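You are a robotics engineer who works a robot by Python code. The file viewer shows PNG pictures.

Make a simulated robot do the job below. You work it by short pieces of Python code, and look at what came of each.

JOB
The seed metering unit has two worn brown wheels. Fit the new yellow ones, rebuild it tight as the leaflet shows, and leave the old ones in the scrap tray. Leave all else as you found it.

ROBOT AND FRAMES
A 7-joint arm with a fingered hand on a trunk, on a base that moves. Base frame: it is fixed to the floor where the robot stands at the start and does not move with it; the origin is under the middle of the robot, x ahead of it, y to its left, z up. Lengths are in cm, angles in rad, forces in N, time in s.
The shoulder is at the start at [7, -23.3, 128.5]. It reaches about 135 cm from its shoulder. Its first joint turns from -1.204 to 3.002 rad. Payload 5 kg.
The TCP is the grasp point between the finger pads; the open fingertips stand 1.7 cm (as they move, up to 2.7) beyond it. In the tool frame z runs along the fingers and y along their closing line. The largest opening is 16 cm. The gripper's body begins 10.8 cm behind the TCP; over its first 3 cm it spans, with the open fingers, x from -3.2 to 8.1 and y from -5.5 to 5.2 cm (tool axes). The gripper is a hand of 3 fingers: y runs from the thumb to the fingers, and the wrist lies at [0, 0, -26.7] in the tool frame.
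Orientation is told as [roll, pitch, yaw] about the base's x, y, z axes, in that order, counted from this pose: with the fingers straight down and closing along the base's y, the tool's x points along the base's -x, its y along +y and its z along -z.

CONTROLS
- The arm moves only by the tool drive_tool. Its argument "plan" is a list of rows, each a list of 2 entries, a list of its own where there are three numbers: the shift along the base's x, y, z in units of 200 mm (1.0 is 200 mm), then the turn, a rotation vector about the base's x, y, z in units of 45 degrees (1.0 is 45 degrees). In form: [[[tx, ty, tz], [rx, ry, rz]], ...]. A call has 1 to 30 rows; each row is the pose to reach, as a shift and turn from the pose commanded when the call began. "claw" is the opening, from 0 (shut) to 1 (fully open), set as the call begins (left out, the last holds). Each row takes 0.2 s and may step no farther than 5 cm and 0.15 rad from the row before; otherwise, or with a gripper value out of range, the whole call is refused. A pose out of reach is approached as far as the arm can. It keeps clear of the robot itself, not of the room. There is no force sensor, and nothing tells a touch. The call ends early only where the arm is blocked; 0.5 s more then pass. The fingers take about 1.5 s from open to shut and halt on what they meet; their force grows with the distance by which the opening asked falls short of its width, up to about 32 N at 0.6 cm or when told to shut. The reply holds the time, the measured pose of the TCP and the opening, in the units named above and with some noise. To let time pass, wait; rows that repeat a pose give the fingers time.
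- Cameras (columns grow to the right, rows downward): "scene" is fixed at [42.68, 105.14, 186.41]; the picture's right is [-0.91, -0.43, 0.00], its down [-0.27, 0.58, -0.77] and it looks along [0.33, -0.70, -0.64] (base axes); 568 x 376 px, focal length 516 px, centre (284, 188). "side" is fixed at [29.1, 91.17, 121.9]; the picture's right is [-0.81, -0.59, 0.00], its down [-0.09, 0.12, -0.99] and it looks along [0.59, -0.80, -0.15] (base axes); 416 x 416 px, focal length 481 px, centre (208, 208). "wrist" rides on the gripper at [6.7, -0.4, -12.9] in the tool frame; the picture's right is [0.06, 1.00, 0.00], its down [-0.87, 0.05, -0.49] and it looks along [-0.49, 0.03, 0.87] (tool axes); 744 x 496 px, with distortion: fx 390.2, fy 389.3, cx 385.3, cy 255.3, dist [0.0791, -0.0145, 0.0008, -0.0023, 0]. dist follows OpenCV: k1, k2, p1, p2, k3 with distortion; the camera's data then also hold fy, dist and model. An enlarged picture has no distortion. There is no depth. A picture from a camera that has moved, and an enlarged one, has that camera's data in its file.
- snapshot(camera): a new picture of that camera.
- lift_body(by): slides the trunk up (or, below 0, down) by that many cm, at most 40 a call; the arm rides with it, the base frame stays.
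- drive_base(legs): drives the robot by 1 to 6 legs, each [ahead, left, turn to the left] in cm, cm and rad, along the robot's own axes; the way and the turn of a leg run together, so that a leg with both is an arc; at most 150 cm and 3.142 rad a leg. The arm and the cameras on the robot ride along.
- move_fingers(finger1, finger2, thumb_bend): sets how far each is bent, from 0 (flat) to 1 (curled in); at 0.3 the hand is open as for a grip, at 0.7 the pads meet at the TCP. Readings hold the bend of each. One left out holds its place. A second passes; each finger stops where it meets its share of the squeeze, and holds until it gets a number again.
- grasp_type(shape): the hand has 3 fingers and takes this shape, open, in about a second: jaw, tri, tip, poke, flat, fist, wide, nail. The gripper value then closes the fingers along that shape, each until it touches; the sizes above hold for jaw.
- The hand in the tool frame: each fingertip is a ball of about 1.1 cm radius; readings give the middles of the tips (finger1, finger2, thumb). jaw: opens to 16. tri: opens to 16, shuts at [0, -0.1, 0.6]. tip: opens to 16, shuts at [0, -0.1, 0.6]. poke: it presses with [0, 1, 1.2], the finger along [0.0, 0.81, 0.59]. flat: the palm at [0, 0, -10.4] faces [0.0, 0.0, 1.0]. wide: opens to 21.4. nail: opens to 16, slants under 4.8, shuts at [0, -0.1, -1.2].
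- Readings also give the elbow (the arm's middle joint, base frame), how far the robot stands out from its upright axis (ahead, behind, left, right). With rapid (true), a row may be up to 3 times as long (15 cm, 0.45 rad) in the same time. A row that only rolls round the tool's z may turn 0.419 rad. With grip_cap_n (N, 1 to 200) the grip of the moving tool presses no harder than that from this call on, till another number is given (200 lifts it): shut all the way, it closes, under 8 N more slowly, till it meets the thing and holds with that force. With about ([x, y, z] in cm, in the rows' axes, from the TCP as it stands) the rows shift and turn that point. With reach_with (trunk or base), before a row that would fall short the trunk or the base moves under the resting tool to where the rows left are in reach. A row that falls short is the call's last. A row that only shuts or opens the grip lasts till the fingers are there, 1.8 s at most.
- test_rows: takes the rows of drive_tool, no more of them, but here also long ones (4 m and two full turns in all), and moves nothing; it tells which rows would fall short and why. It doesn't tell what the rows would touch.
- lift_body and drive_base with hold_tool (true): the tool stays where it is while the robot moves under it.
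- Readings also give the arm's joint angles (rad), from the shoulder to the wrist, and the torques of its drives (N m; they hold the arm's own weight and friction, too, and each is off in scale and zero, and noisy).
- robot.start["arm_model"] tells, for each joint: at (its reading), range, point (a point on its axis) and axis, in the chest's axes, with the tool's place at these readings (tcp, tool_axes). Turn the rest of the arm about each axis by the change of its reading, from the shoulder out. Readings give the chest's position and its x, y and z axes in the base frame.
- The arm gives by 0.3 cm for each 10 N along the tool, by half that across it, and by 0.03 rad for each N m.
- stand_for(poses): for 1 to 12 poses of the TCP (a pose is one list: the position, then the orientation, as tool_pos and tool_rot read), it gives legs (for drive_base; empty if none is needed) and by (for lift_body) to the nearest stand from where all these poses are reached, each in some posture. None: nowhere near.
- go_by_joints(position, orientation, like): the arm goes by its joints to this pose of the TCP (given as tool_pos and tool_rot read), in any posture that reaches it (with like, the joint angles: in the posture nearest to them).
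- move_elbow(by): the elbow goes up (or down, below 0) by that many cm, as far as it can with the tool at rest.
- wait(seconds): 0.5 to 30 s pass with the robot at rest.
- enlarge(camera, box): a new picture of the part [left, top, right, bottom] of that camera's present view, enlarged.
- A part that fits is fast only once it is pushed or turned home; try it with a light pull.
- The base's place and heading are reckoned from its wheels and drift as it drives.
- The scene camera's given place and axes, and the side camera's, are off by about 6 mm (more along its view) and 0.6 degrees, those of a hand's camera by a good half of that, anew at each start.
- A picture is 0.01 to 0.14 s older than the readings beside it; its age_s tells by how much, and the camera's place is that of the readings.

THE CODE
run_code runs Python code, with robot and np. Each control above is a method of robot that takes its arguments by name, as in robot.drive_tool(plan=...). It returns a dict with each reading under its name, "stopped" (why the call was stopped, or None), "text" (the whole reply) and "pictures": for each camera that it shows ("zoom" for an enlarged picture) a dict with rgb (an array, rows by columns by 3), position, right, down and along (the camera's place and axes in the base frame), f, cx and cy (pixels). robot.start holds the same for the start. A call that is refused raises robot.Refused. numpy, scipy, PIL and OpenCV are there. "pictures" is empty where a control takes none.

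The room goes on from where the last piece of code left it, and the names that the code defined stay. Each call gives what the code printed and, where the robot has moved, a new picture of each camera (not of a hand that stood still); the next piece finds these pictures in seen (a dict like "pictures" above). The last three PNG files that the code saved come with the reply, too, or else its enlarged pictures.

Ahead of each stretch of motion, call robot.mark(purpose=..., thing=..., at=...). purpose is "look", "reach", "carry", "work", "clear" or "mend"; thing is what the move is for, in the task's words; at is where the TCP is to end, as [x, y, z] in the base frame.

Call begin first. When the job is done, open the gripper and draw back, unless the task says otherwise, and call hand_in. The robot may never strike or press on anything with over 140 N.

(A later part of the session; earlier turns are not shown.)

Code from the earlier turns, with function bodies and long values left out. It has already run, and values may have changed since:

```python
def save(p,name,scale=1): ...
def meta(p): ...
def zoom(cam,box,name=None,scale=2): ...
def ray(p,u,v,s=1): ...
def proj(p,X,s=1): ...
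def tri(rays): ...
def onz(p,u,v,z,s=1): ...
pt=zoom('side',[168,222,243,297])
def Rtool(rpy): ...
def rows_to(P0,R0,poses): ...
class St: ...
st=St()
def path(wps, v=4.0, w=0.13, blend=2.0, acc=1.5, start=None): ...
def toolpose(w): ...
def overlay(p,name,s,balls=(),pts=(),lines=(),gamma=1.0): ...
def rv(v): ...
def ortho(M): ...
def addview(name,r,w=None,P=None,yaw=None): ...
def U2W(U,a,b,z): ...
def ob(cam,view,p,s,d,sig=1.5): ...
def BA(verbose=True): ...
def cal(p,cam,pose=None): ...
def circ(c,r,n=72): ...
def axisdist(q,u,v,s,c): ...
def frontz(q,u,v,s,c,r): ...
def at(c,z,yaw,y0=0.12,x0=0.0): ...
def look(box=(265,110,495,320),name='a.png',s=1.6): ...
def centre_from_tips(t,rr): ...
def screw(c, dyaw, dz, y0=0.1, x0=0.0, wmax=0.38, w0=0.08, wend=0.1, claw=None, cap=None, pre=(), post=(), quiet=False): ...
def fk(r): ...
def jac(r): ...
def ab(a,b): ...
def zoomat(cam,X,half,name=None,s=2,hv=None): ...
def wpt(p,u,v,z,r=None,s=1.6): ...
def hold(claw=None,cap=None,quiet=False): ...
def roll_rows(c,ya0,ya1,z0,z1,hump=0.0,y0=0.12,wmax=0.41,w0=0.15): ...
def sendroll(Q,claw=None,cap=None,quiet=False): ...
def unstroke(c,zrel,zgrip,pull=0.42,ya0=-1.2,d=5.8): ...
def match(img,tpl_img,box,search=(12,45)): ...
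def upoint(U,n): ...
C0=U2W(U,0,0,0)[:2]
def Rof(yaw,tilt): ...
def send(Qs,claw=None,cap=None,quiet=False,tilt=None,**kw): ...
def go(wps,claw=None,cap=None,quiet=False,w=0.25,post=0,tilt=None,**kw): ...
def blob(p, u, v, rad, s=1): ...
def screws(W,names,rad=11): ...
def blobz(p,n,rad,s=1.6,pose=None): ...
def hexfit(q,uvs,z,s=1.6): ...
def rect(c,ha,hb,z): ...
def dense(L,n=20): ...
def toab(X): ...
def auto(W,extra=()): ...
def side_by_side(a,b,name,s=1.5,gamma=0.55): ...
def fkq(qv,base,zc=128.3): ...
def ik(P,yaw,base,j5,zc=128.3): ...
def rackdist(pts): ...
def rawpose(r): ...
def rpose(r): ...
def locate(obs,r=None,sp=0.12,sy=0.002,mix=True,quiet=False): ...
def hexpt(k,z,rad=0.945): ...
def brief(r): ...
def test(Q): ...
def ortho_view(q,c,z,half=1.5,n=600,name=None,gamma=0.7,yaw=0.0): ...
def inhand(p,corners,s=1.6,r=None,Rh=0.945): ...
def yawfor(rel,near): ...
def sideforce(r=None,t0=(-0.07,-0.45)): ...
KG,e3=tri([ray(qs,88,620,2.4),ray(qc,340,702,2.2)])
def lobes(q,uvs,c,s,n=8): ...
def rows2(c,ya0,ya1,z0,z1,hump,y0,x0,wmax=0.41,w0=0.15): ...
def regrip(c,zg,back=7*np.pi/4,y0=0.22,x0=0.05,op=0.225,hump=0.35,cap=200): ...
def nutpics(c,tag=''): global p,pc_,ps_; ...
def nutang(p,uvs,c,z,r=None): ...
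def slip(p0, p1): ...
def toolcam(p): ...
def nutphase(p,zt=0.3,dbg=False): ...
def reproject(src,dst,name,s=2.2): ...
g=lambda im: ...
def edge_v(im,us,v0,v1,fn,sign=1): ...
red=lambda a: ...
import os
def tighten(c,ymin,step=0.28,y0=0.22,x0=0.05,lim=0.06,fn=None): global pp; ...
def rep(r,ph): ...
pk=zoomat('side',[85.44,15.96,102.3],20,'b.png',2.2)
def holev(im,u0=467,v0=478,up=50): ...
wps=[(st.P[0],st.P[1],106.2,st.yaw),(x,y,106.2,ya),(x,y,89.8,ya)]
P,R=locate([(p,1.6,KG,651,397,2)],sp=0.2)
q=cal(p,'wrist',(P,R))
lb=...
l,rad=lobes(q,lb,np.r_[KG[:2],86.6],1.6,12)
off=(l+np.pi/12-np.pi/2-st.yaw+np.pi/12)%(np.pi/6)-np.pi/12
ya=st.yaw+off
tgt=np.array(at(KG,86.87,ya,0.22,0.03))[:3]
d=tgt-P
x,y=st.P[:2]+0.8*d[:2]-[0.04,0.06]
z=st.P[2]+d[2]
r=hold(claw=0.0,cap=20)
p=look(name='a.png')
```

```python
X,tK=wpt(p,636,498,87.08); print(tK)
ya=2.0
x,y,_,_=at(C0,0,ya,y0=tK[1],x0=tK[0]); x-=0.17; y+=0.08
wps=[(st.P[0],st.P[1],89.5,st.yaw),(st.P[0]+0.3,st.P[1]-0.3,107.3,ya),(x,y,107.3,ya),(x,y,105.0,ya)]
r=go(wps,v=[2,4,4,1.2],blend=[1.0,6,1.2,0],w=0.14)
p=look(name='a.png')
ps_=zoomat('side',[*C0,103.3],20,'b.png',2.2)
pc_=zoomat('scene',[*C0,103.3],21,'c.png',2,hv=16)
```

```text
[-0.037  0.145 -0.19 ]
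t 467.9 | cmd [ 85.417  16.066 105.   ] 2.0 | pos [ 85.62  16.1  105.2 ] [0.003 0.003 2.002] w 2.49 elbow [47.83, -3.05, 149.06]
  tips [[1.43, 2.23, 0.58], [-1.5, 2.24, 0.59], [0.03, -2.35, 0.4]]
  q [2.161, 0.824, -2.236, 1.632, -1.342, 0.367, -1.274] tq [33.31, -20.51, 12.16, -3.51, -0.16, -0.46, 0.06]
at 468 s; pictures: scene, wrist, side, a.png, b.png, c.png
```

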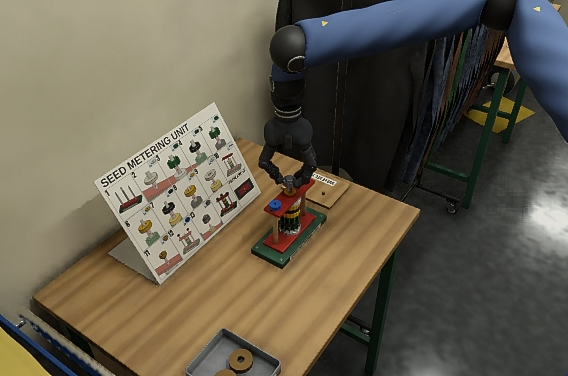

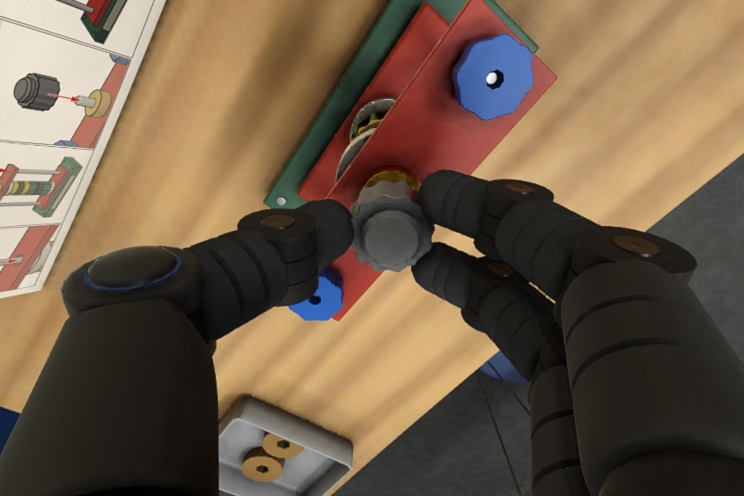

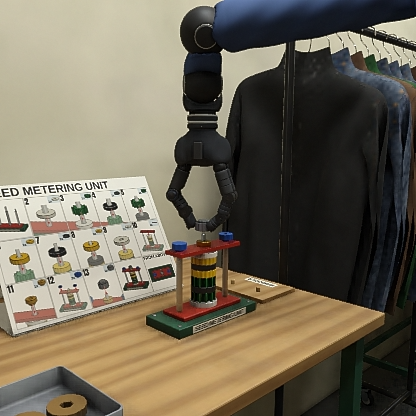

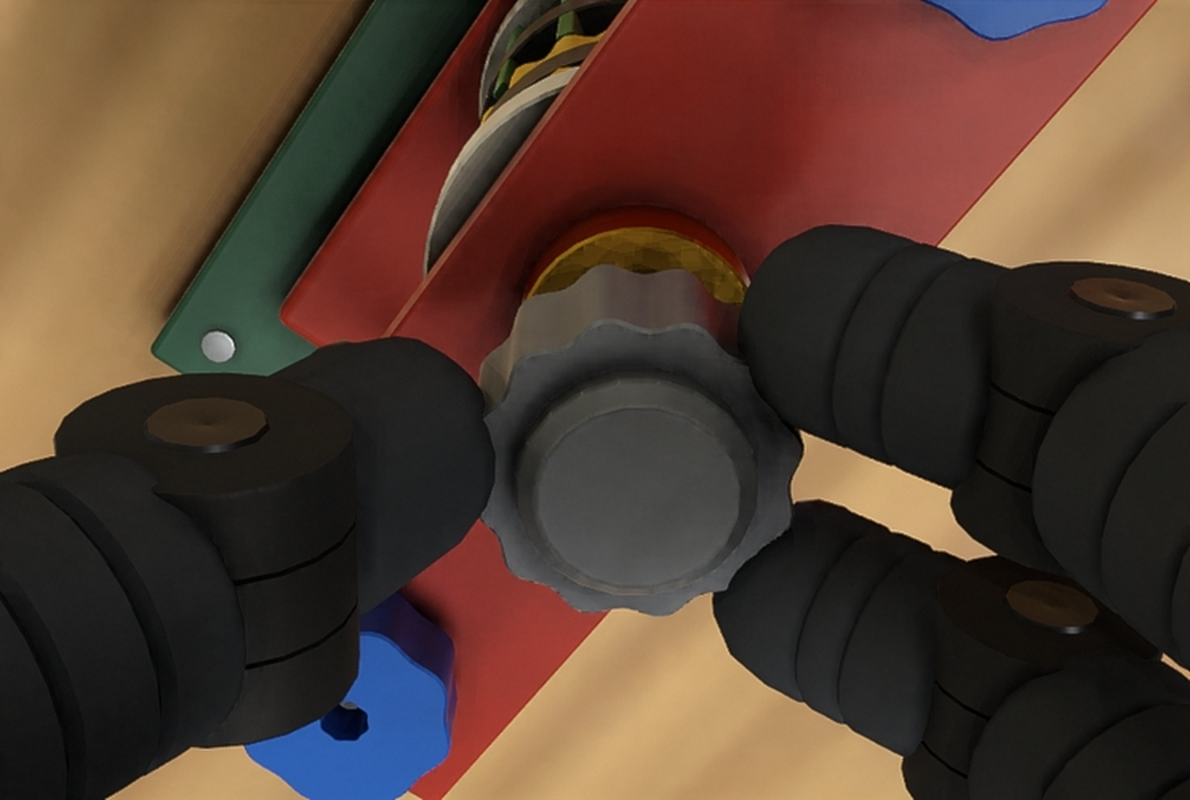

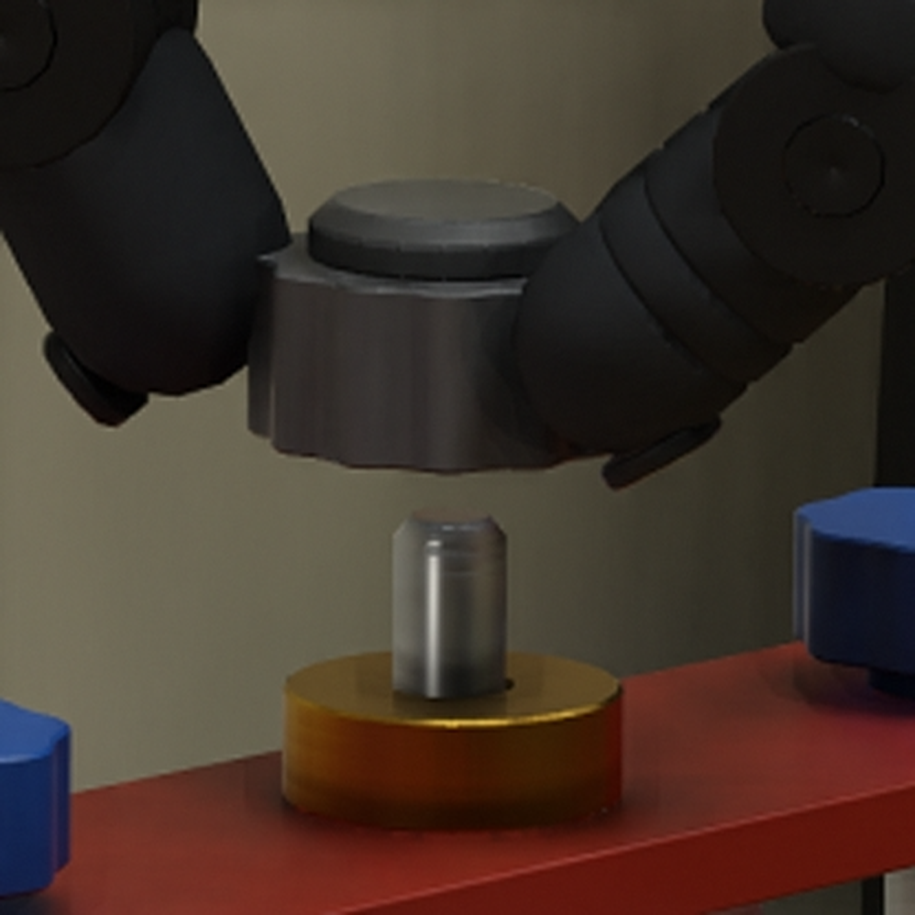

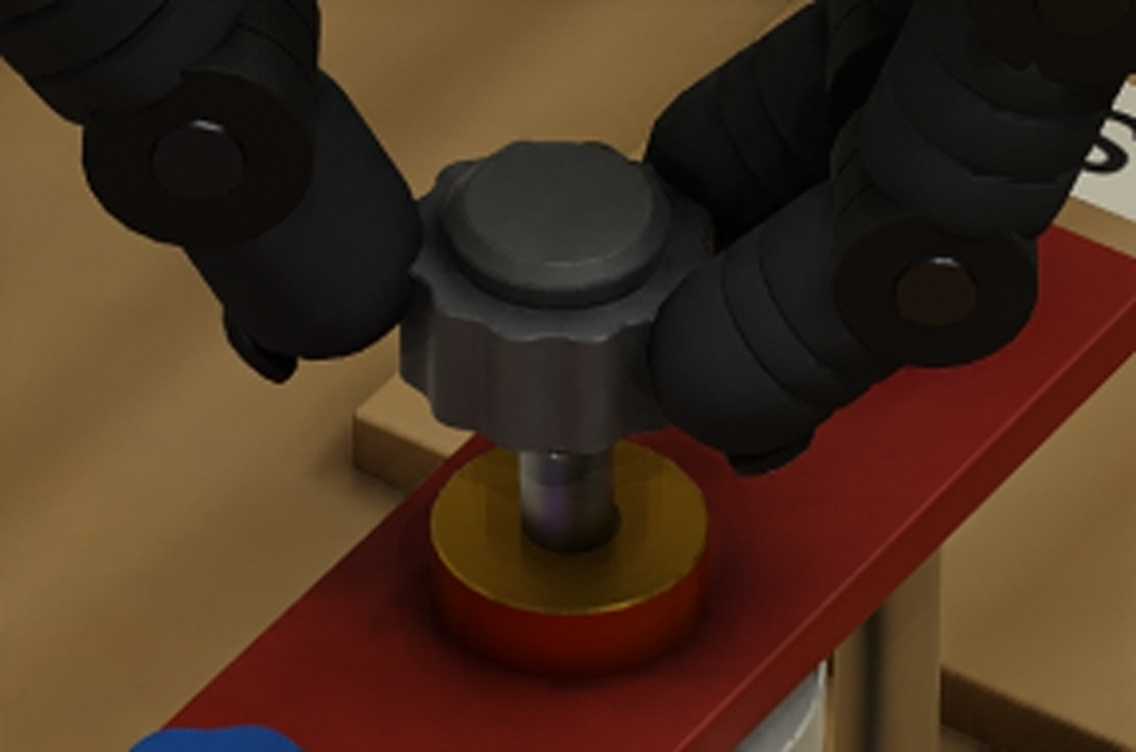

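```python
qs,qc=cal(ps_,'side'),cal(pc_,'scene')
Xk,e=tri([ray(qs,447,200,2.2),ray(qc,559,207,2)]); print(Xk,e,Xk[:2]-C0)
print(axisdist(qs,450,516,2.2,C0),axisdist(qc,566,490,2,C0),axisdist(qs,248,420,2.2,C0))
pw=seen['wrist']
P,R=locate([(pw,1,'stud-',491.5,78,1),(p,1.6,'s++',218,346,2),(p,1.6,[86.422,22.39,101.79],344,722,3)])
X=onz(cal(p,'wrist',(P,R)),639,497,Xk[2],1.6); print(X,X[:2]-C0,R.T@(X-P))
# original seat of the knob, same features
print('orig top',axisdist(cal(pk,'side'),452,341,2.2,C0))
```

```text
[ 85.459  16.034 105.493] [0.02, 0.02] [0.019 0.076]
(-0.002, 102.69) (0.007, 101.57) (1.767, 103.54)
located [ 85.674  15.993 105.175] drot [ 0. -0.  0.] sd [0.029 0.031 0.061 0.002] res [-0.  -0.7 -0.   0.2 -0.3  0.3]
[ 85.541  15.887 105.493] [ 0.101 -0.071] [ 0.041  0.166 -0.317]
orig top (-0.014, 103.43)
at 468 s; pictures: none, as the robot has not moved
```

```python
x,y=st.P[0]-0.05,st.P[1]-0.03
r=go([(x,y,st.P[2]-0.5,st.yaw),(x,y,st.P[2]-1.4,st.yaw)],v=0.3,blend=[0.1,0])
print(sideforce())
p=look(name='a.png')
ps_=zoomat('side',[85.44,15.96,102.3],20,'b.png',2.2)
pc_=zoomat('scene',[*C0,103.3],21,'c.png',2,hv=16)
```

```text
t 469.3 | cmd [ 85.367  16.036 103.6  ] 2.0 | pos [ 85.58  16.09 104.01] [0.003 0.001 2.004] w 2.5 elbow [48.4, -3.31, 148.18]
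  tips [[1.43, 2.23, 0.58], [-1.5, 2.24, 0.59], [0.03, -2.35, 0.4]]
  q [2.143, 0.827, -2.236, 1.632, -1.33, 0.356, -1.272] tq [31.56, -18.52, 10.22, -5.45, 0.17, -2.22, 0.14]
[ 4.966 -4.458]
at 469 s; pictures: scene, wrist, side, a.png, b.png, c.png
```

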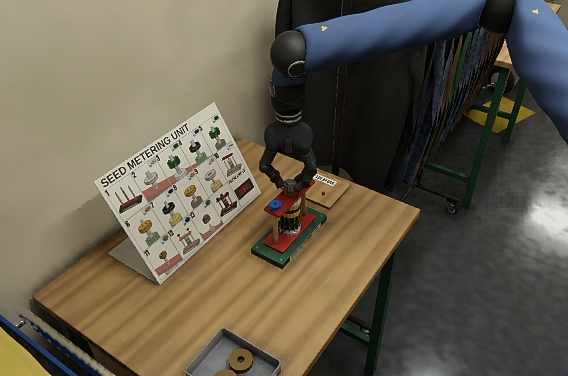

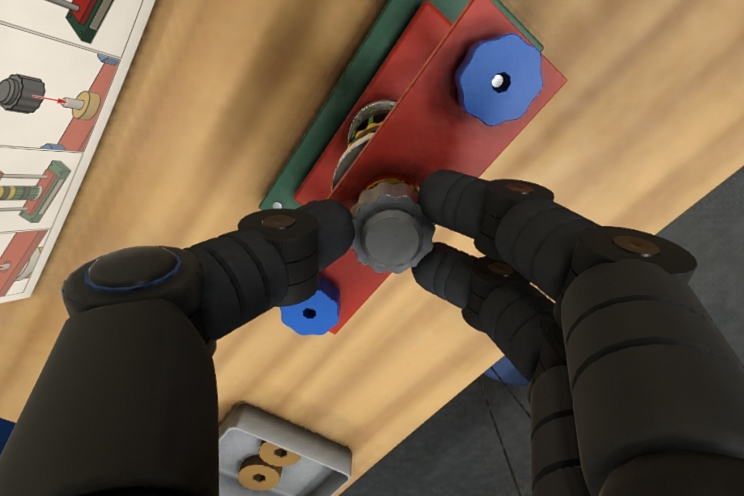

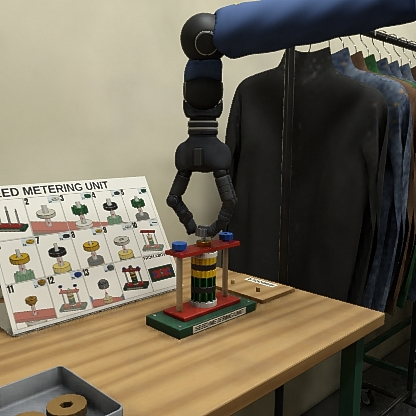

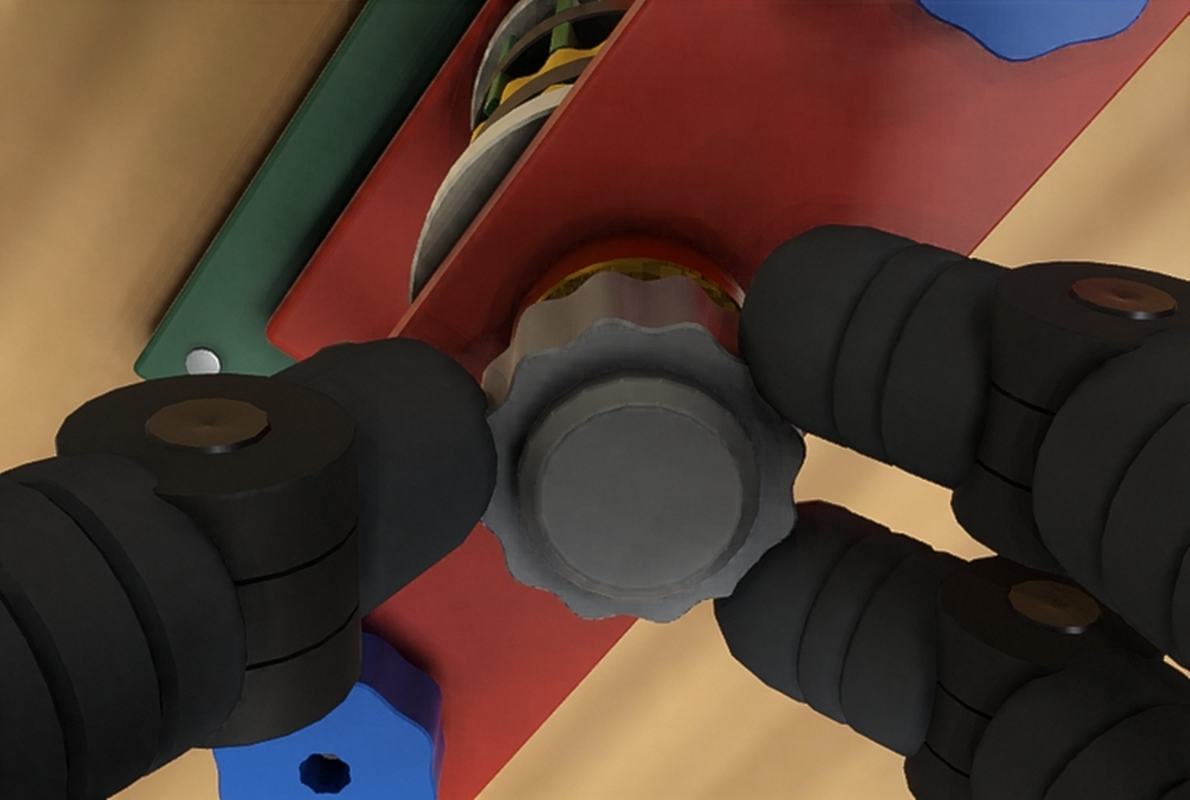

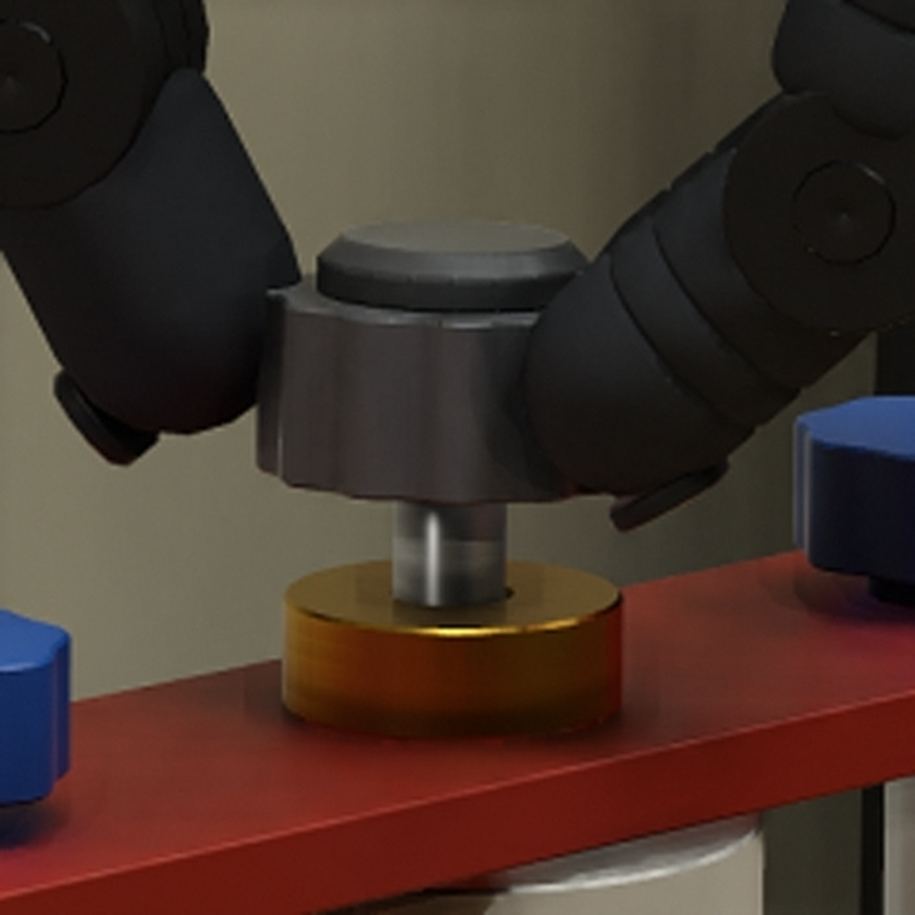

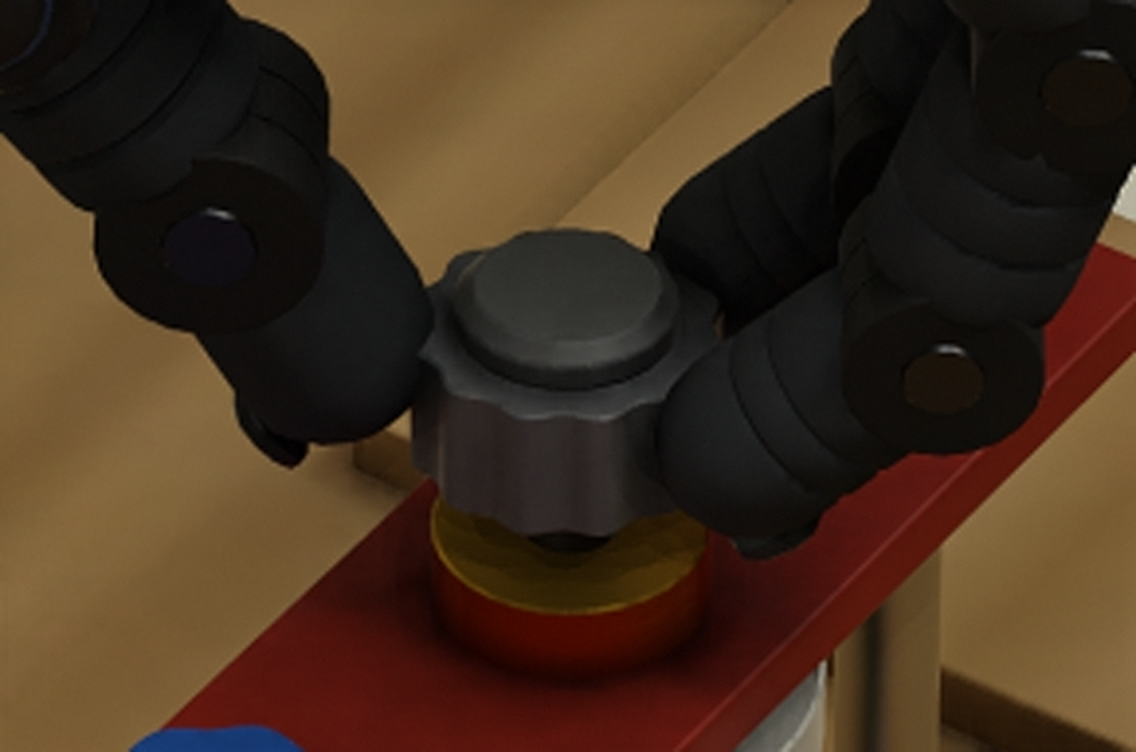

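```python
robot.mark(purpose='work',thing='grey knob',at=[85.6,16.1,103.1])
x,y=st.P[0]-0.08,st.P[1]+0.10
r=go([(x,y,st.P[2]-0.1,st.yaw),(x,y,st.P[2]-0.6,st.yaw)],v=0.2,blend=[0.05,0],cap=200,claw=0.0)
print(sideforce())
p=look(name='a.png')
ps_=zoomat('side',[85.44,15.96,102.3],20,'b.png',2.2)
```

```text
t 470.3 | cmd [ 85.287  16.136 103.   ] 2.0 | pos [ 85.52  16.25 103.53] [0.002 0.005 2.002] w 2.49 elbow [48.13, -3.02, 148.54]
  tips [[1.46, 2.15, 0.65], [-1.5, 2.24, 0.59], [0.03, -2.35, 0.4]]
  q [2.147, 0.826, -2.248, 1.642, -1.314, 0.351, -1.26] tq [28.6, -17.7, 8.34, -2.38, -0.4, -0.12, 0.09]
[-1.543  0.259]
at 470 s; pictures: scene, wrist, side, a.png, b.png
```

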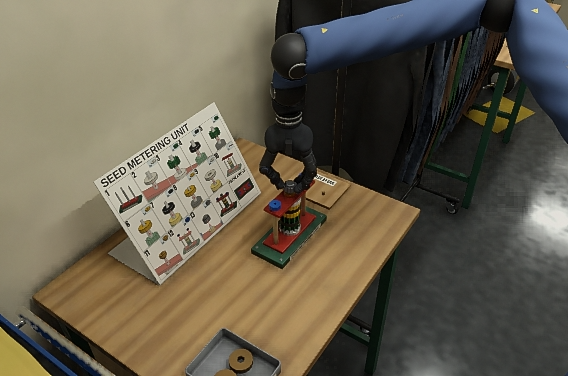

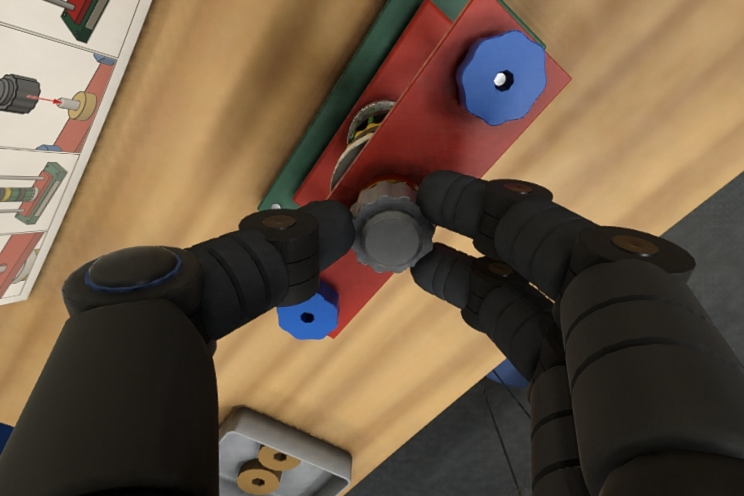

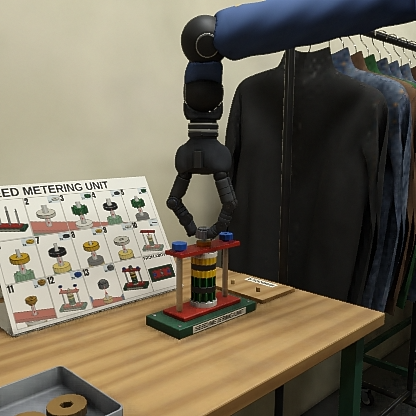

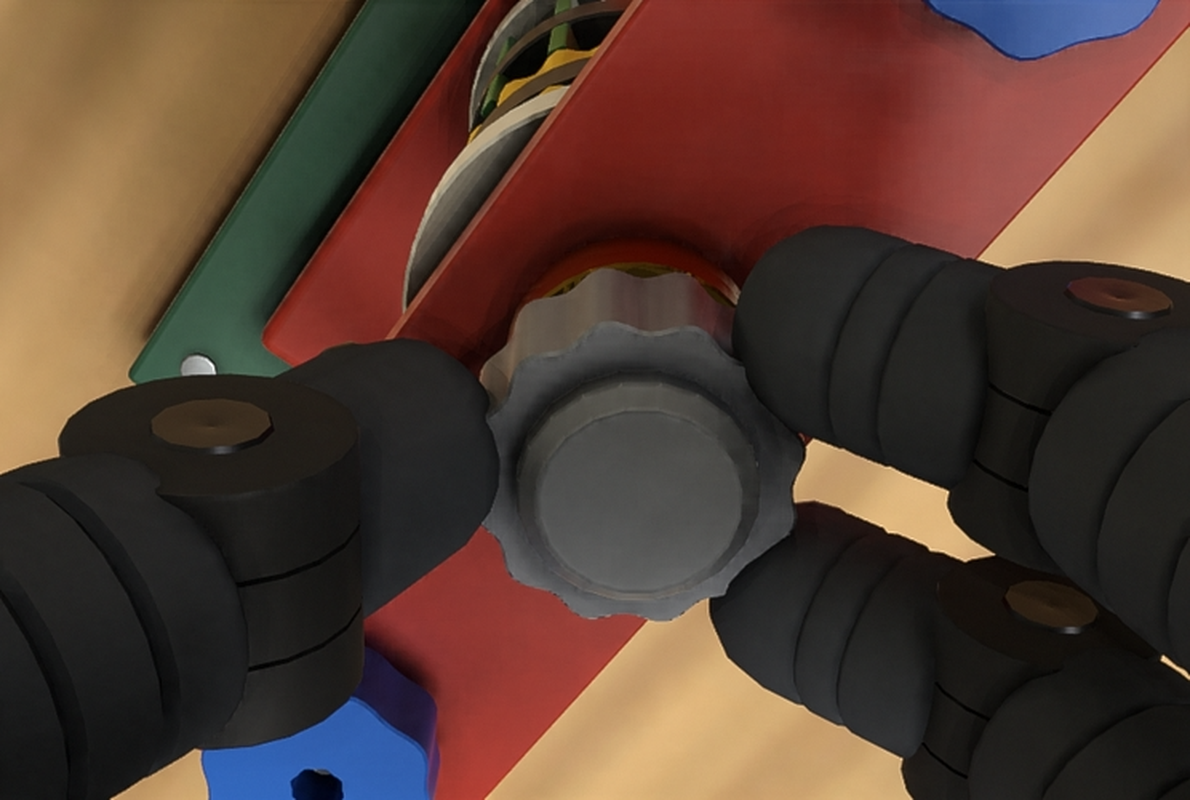

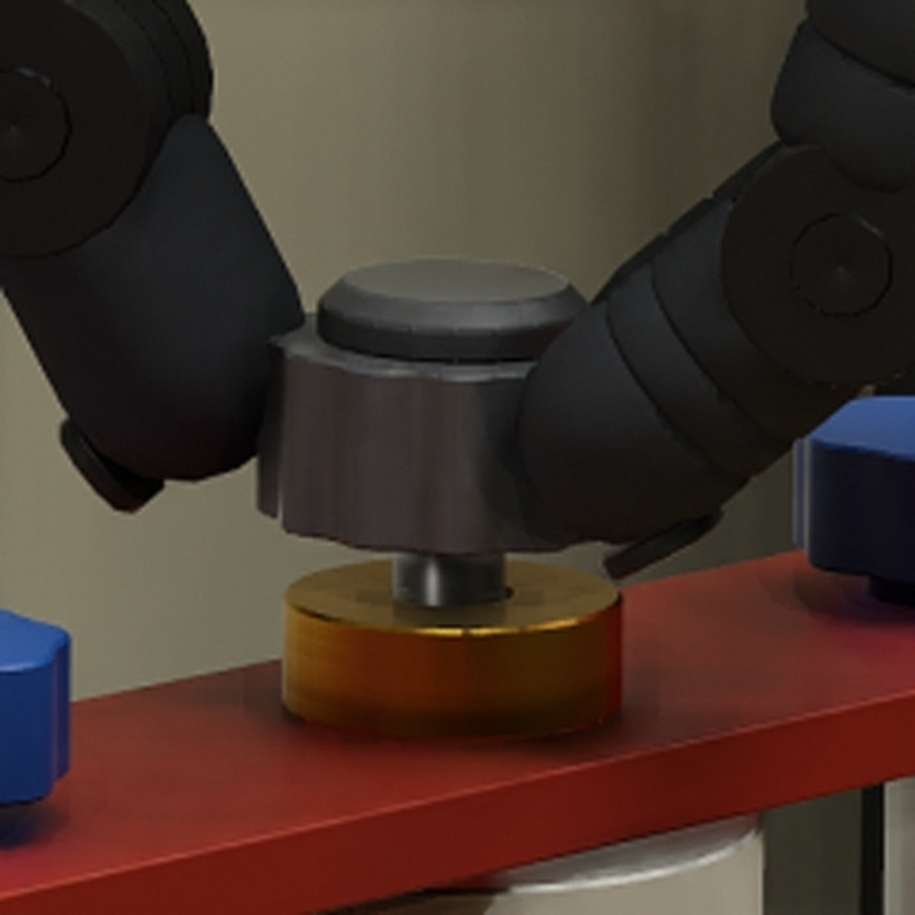

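```python
x,y=st.P[0]+0.02,st.P[1]-0.01
r=go([(x,y,st.P[2]-0.85,st.yaw)],v=0.22,post=1)
print(sideforce())
p=look(name='a.png')
ps_=zoomat('side',[85.44,15.96,102.3],20,'b.png',2.2)
A=reproject(pt,ps_,'c.png'); B=reproject(ps_,ps_,'x.png'); os.remove('x.png')
gr=lambda a:a[...,1]
for nm,im in (('orig',A),('now',B)): print(nm,'cap top',edge_v(im,[420,450,480],295,335,gr),'cap lower edge',edge_v(im,[400,450,500],375,400,gr,-1),'bush bottom',edge_v(im,[400,450,500],715,760,lambda a:a[...,0]))
```

```text
t 471.3 | cmd [ 85.307  16.126 102.15 ] 2.0 | pos [ 85.52  16.19 102.9 ] [0.002 0.005 2.002] w 2.54 elbow [48.4, -2.97, 148.18]
  tips [[1.52, 2.07, 0.53], [-1.5, 2.24, 0.59], [0.03, -2.35, 0.4]]
  q [2.135, 0.826, -2.248, 1.639, -1.307, 0.346, -1.26] tq [26.58, -18.74, 6.45, -2.13, 0.06, -0.93, 0.14]
[ 1.498 -1.067]
orig cap top [317.7 317.4 317.4] cap lower edge [388.2 388.3 388.4] bush bottom [738.5 741.1 738.5]
now cap top [330.8 331.5 333.8] cap lower edge [378.6 378.1 376.7] bush bottom [751.3 757.4 736.4]
at 471 s; pictures: scene, wrist, side, a.png, b.png, c.png
```

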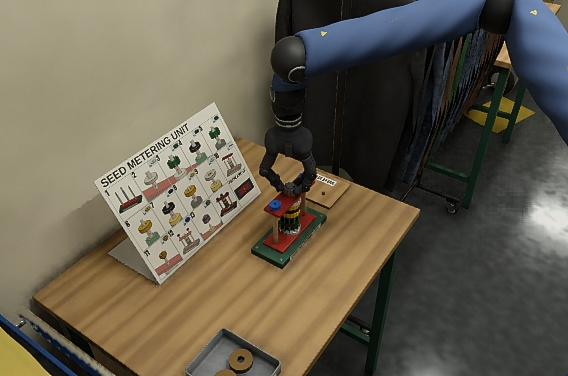

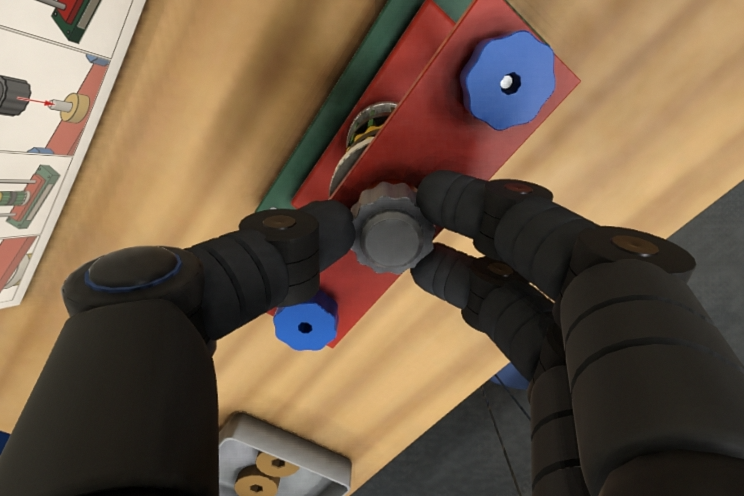

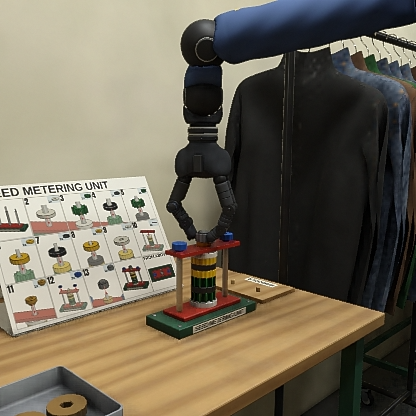

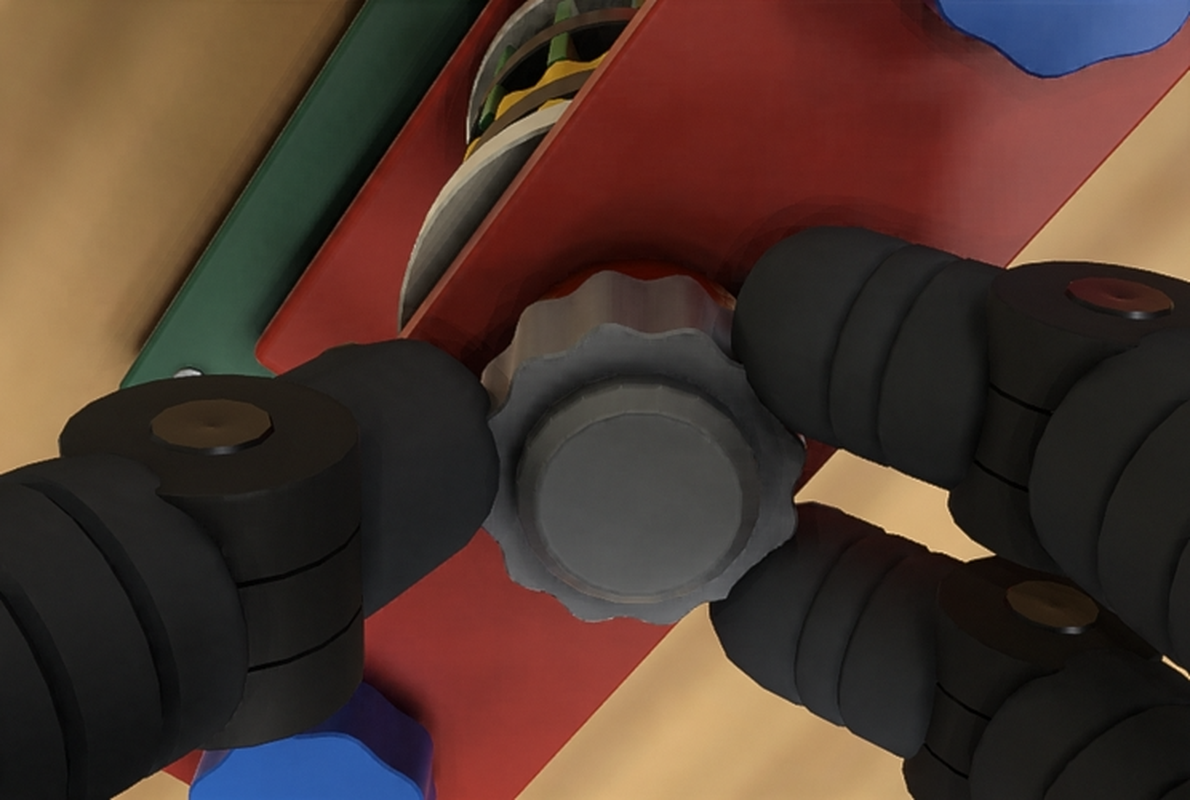

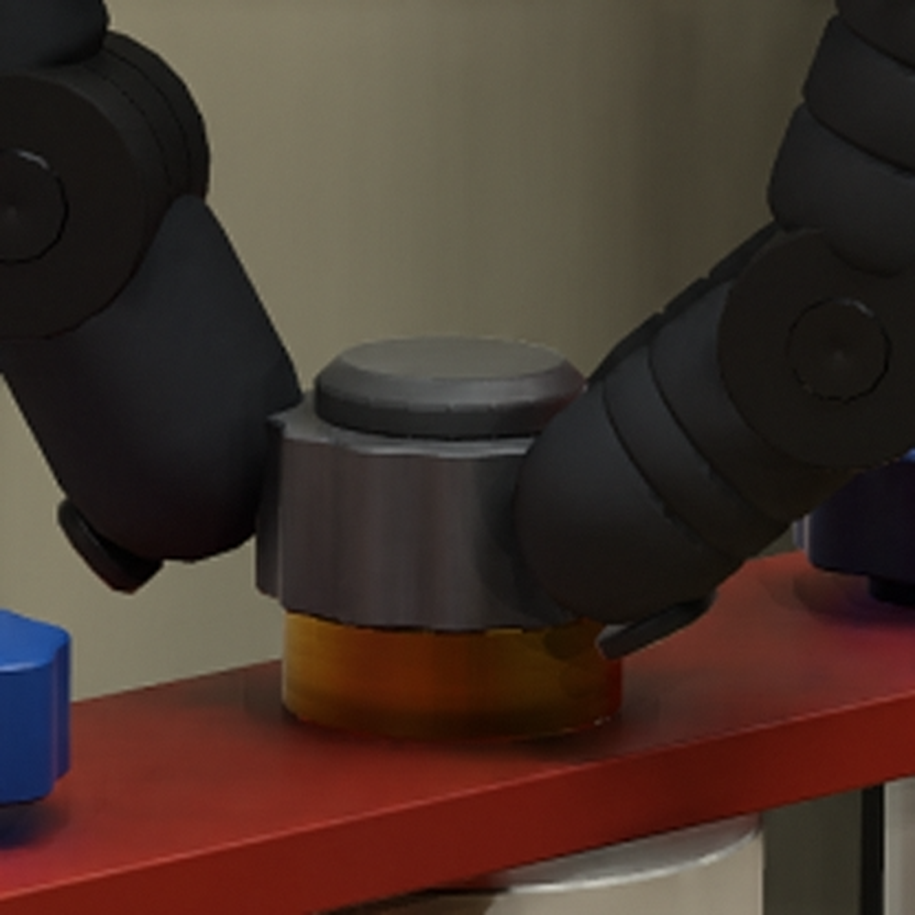

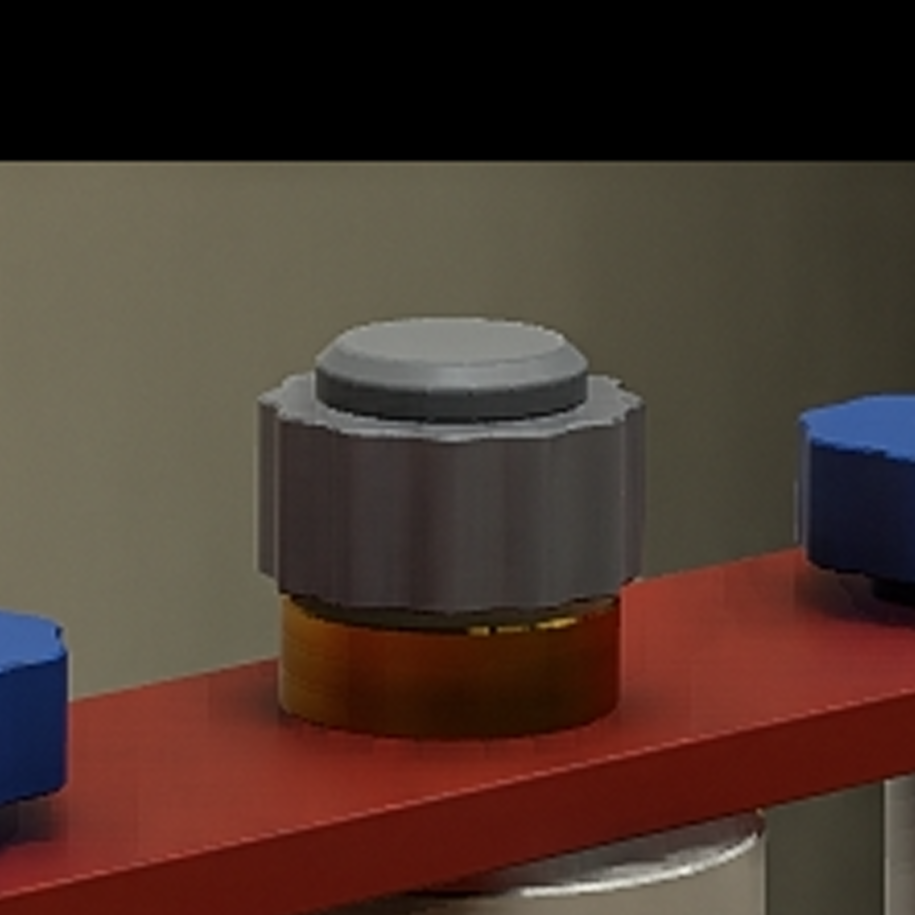

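```python
r=go([(st.P[0],st.P[1],102.72,st.yaw)],v=0.3)
print(sideforce())
ps_=zoomat('side',[85.44,15.96,102.3],20,'b.png',2.2)
B=reproject(ps_,ps_,'x.png'); os.remove('x.png')
for nm,im in (('orig',A),('now',B)): print(nm,'cap top',edge_v(im,[420,450,480],295,350,lambda a:a[...,2]),'body bottom',edge_v(im,[330,350],585,640,lambda a:a[...,0]-a[...,2]))
```

```text
t 471.9 | cmd [ 85.307  16.126 102.72 ] 2.0 | pos [ 85.52  16.17 102.95] [0.005 0.003 2.002] w 2.5 elbow [48.23, -3.15, 148.06]
  tips [[1.51, 2.12, 0.59], [-1.5, 2.24, 0.59], [0.03, -2.35, 0.4]]
  q [2.136, 0.826, -2.248, 1.639, -1.311, 0.347, -1.262] tq [33.75, -16.96, 10.72, -4.78, -0.5, -1.74, 0.18]
[ 2.36  -4.402]
orig cap top [317.7 317.4 317.4] body bottom [622.  625.8]
now cap top [334.  331.2 335.2] body bottom [622.2 626.1]
at 472 s; pictures: scene, wrist, side, b.png
```

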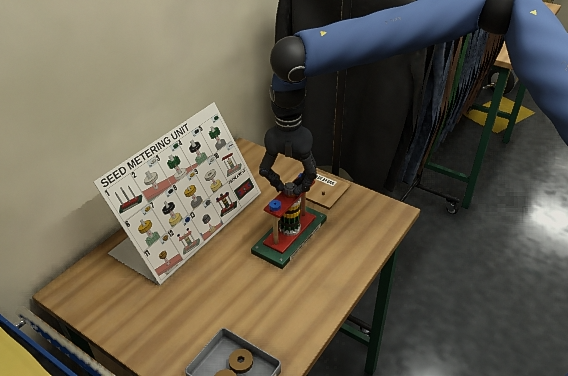

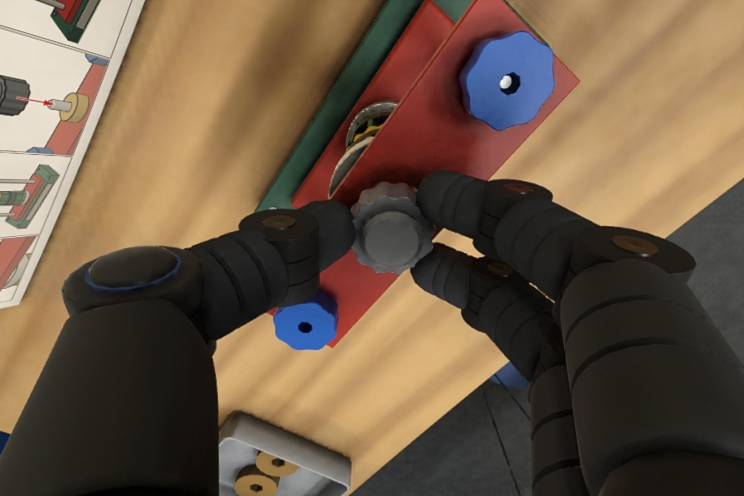

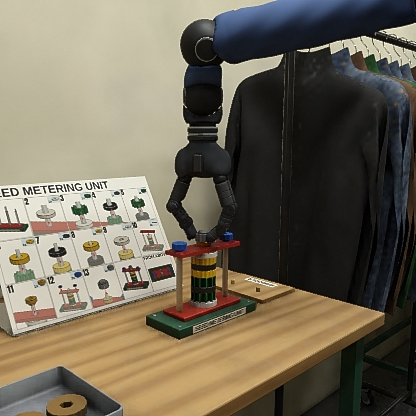

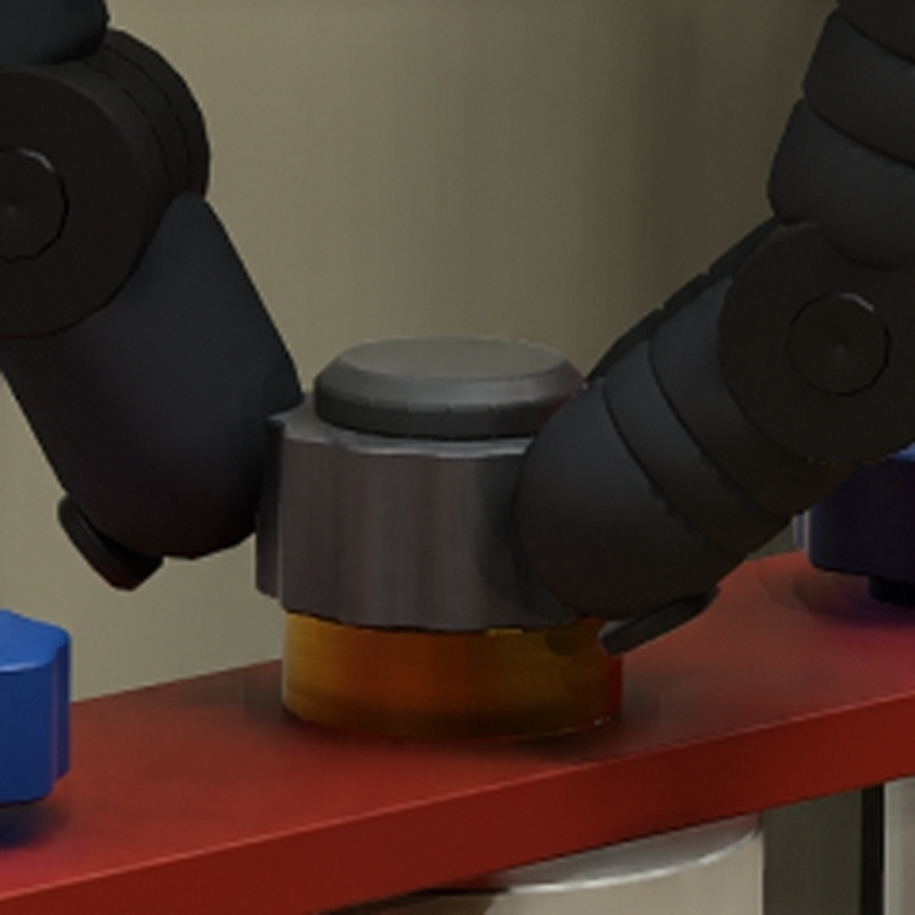

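```python
pl=zoom('side',[118,262,150,294],'a.png',2.4)
pl2=zoom('scene',[205,180,245,215],'b.png',2.2)
pw_=zoom('wrist',[0,60,110,240],'c.png',1.8)
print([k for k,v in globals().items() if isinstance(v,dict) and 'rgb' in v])
```

```text
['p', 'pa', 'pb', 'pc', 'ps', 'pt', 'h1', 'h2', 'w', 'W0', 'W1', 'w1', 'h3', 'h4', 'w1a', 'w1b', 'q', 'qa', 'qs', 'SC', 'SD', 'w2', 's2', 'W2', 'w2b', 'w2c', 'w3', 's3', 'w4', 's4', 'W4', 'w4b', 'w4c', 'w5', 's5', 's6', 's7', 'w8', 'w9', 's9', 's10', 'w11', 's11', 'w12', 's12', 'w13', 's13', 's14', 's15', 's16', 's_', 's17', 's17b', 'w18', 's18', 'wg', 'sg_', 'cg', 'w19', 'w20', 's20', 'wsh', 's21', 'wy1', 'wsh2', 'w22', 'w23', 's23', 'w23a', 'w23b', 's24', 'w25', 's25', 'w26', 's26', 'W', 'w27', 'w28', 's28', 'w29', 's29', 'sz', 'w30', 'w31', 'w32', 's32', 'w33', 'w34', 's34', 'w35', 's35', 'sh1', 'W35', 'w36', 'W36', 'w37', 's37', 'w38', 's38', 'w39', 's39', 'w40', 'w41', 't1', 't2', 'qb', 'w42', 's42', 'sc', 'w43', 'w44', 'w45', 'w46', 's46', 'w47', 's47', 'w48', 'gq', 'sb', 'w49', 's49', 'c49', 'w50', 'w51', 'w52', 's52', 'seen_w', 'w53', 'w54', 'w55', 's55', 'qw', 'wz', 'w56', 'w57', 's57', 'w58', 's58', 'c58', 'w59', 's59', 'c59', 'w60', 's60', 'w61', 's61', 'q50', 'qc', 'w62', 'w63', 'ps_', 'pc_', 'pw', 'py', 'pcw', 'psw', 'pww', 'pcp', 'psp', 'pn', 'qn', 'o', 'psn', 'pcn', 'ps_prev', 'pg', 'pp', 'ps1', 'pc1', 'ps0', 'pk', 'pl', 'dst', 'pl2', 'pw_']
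at 472 s; pictures: a.png, b.png, c.png
```

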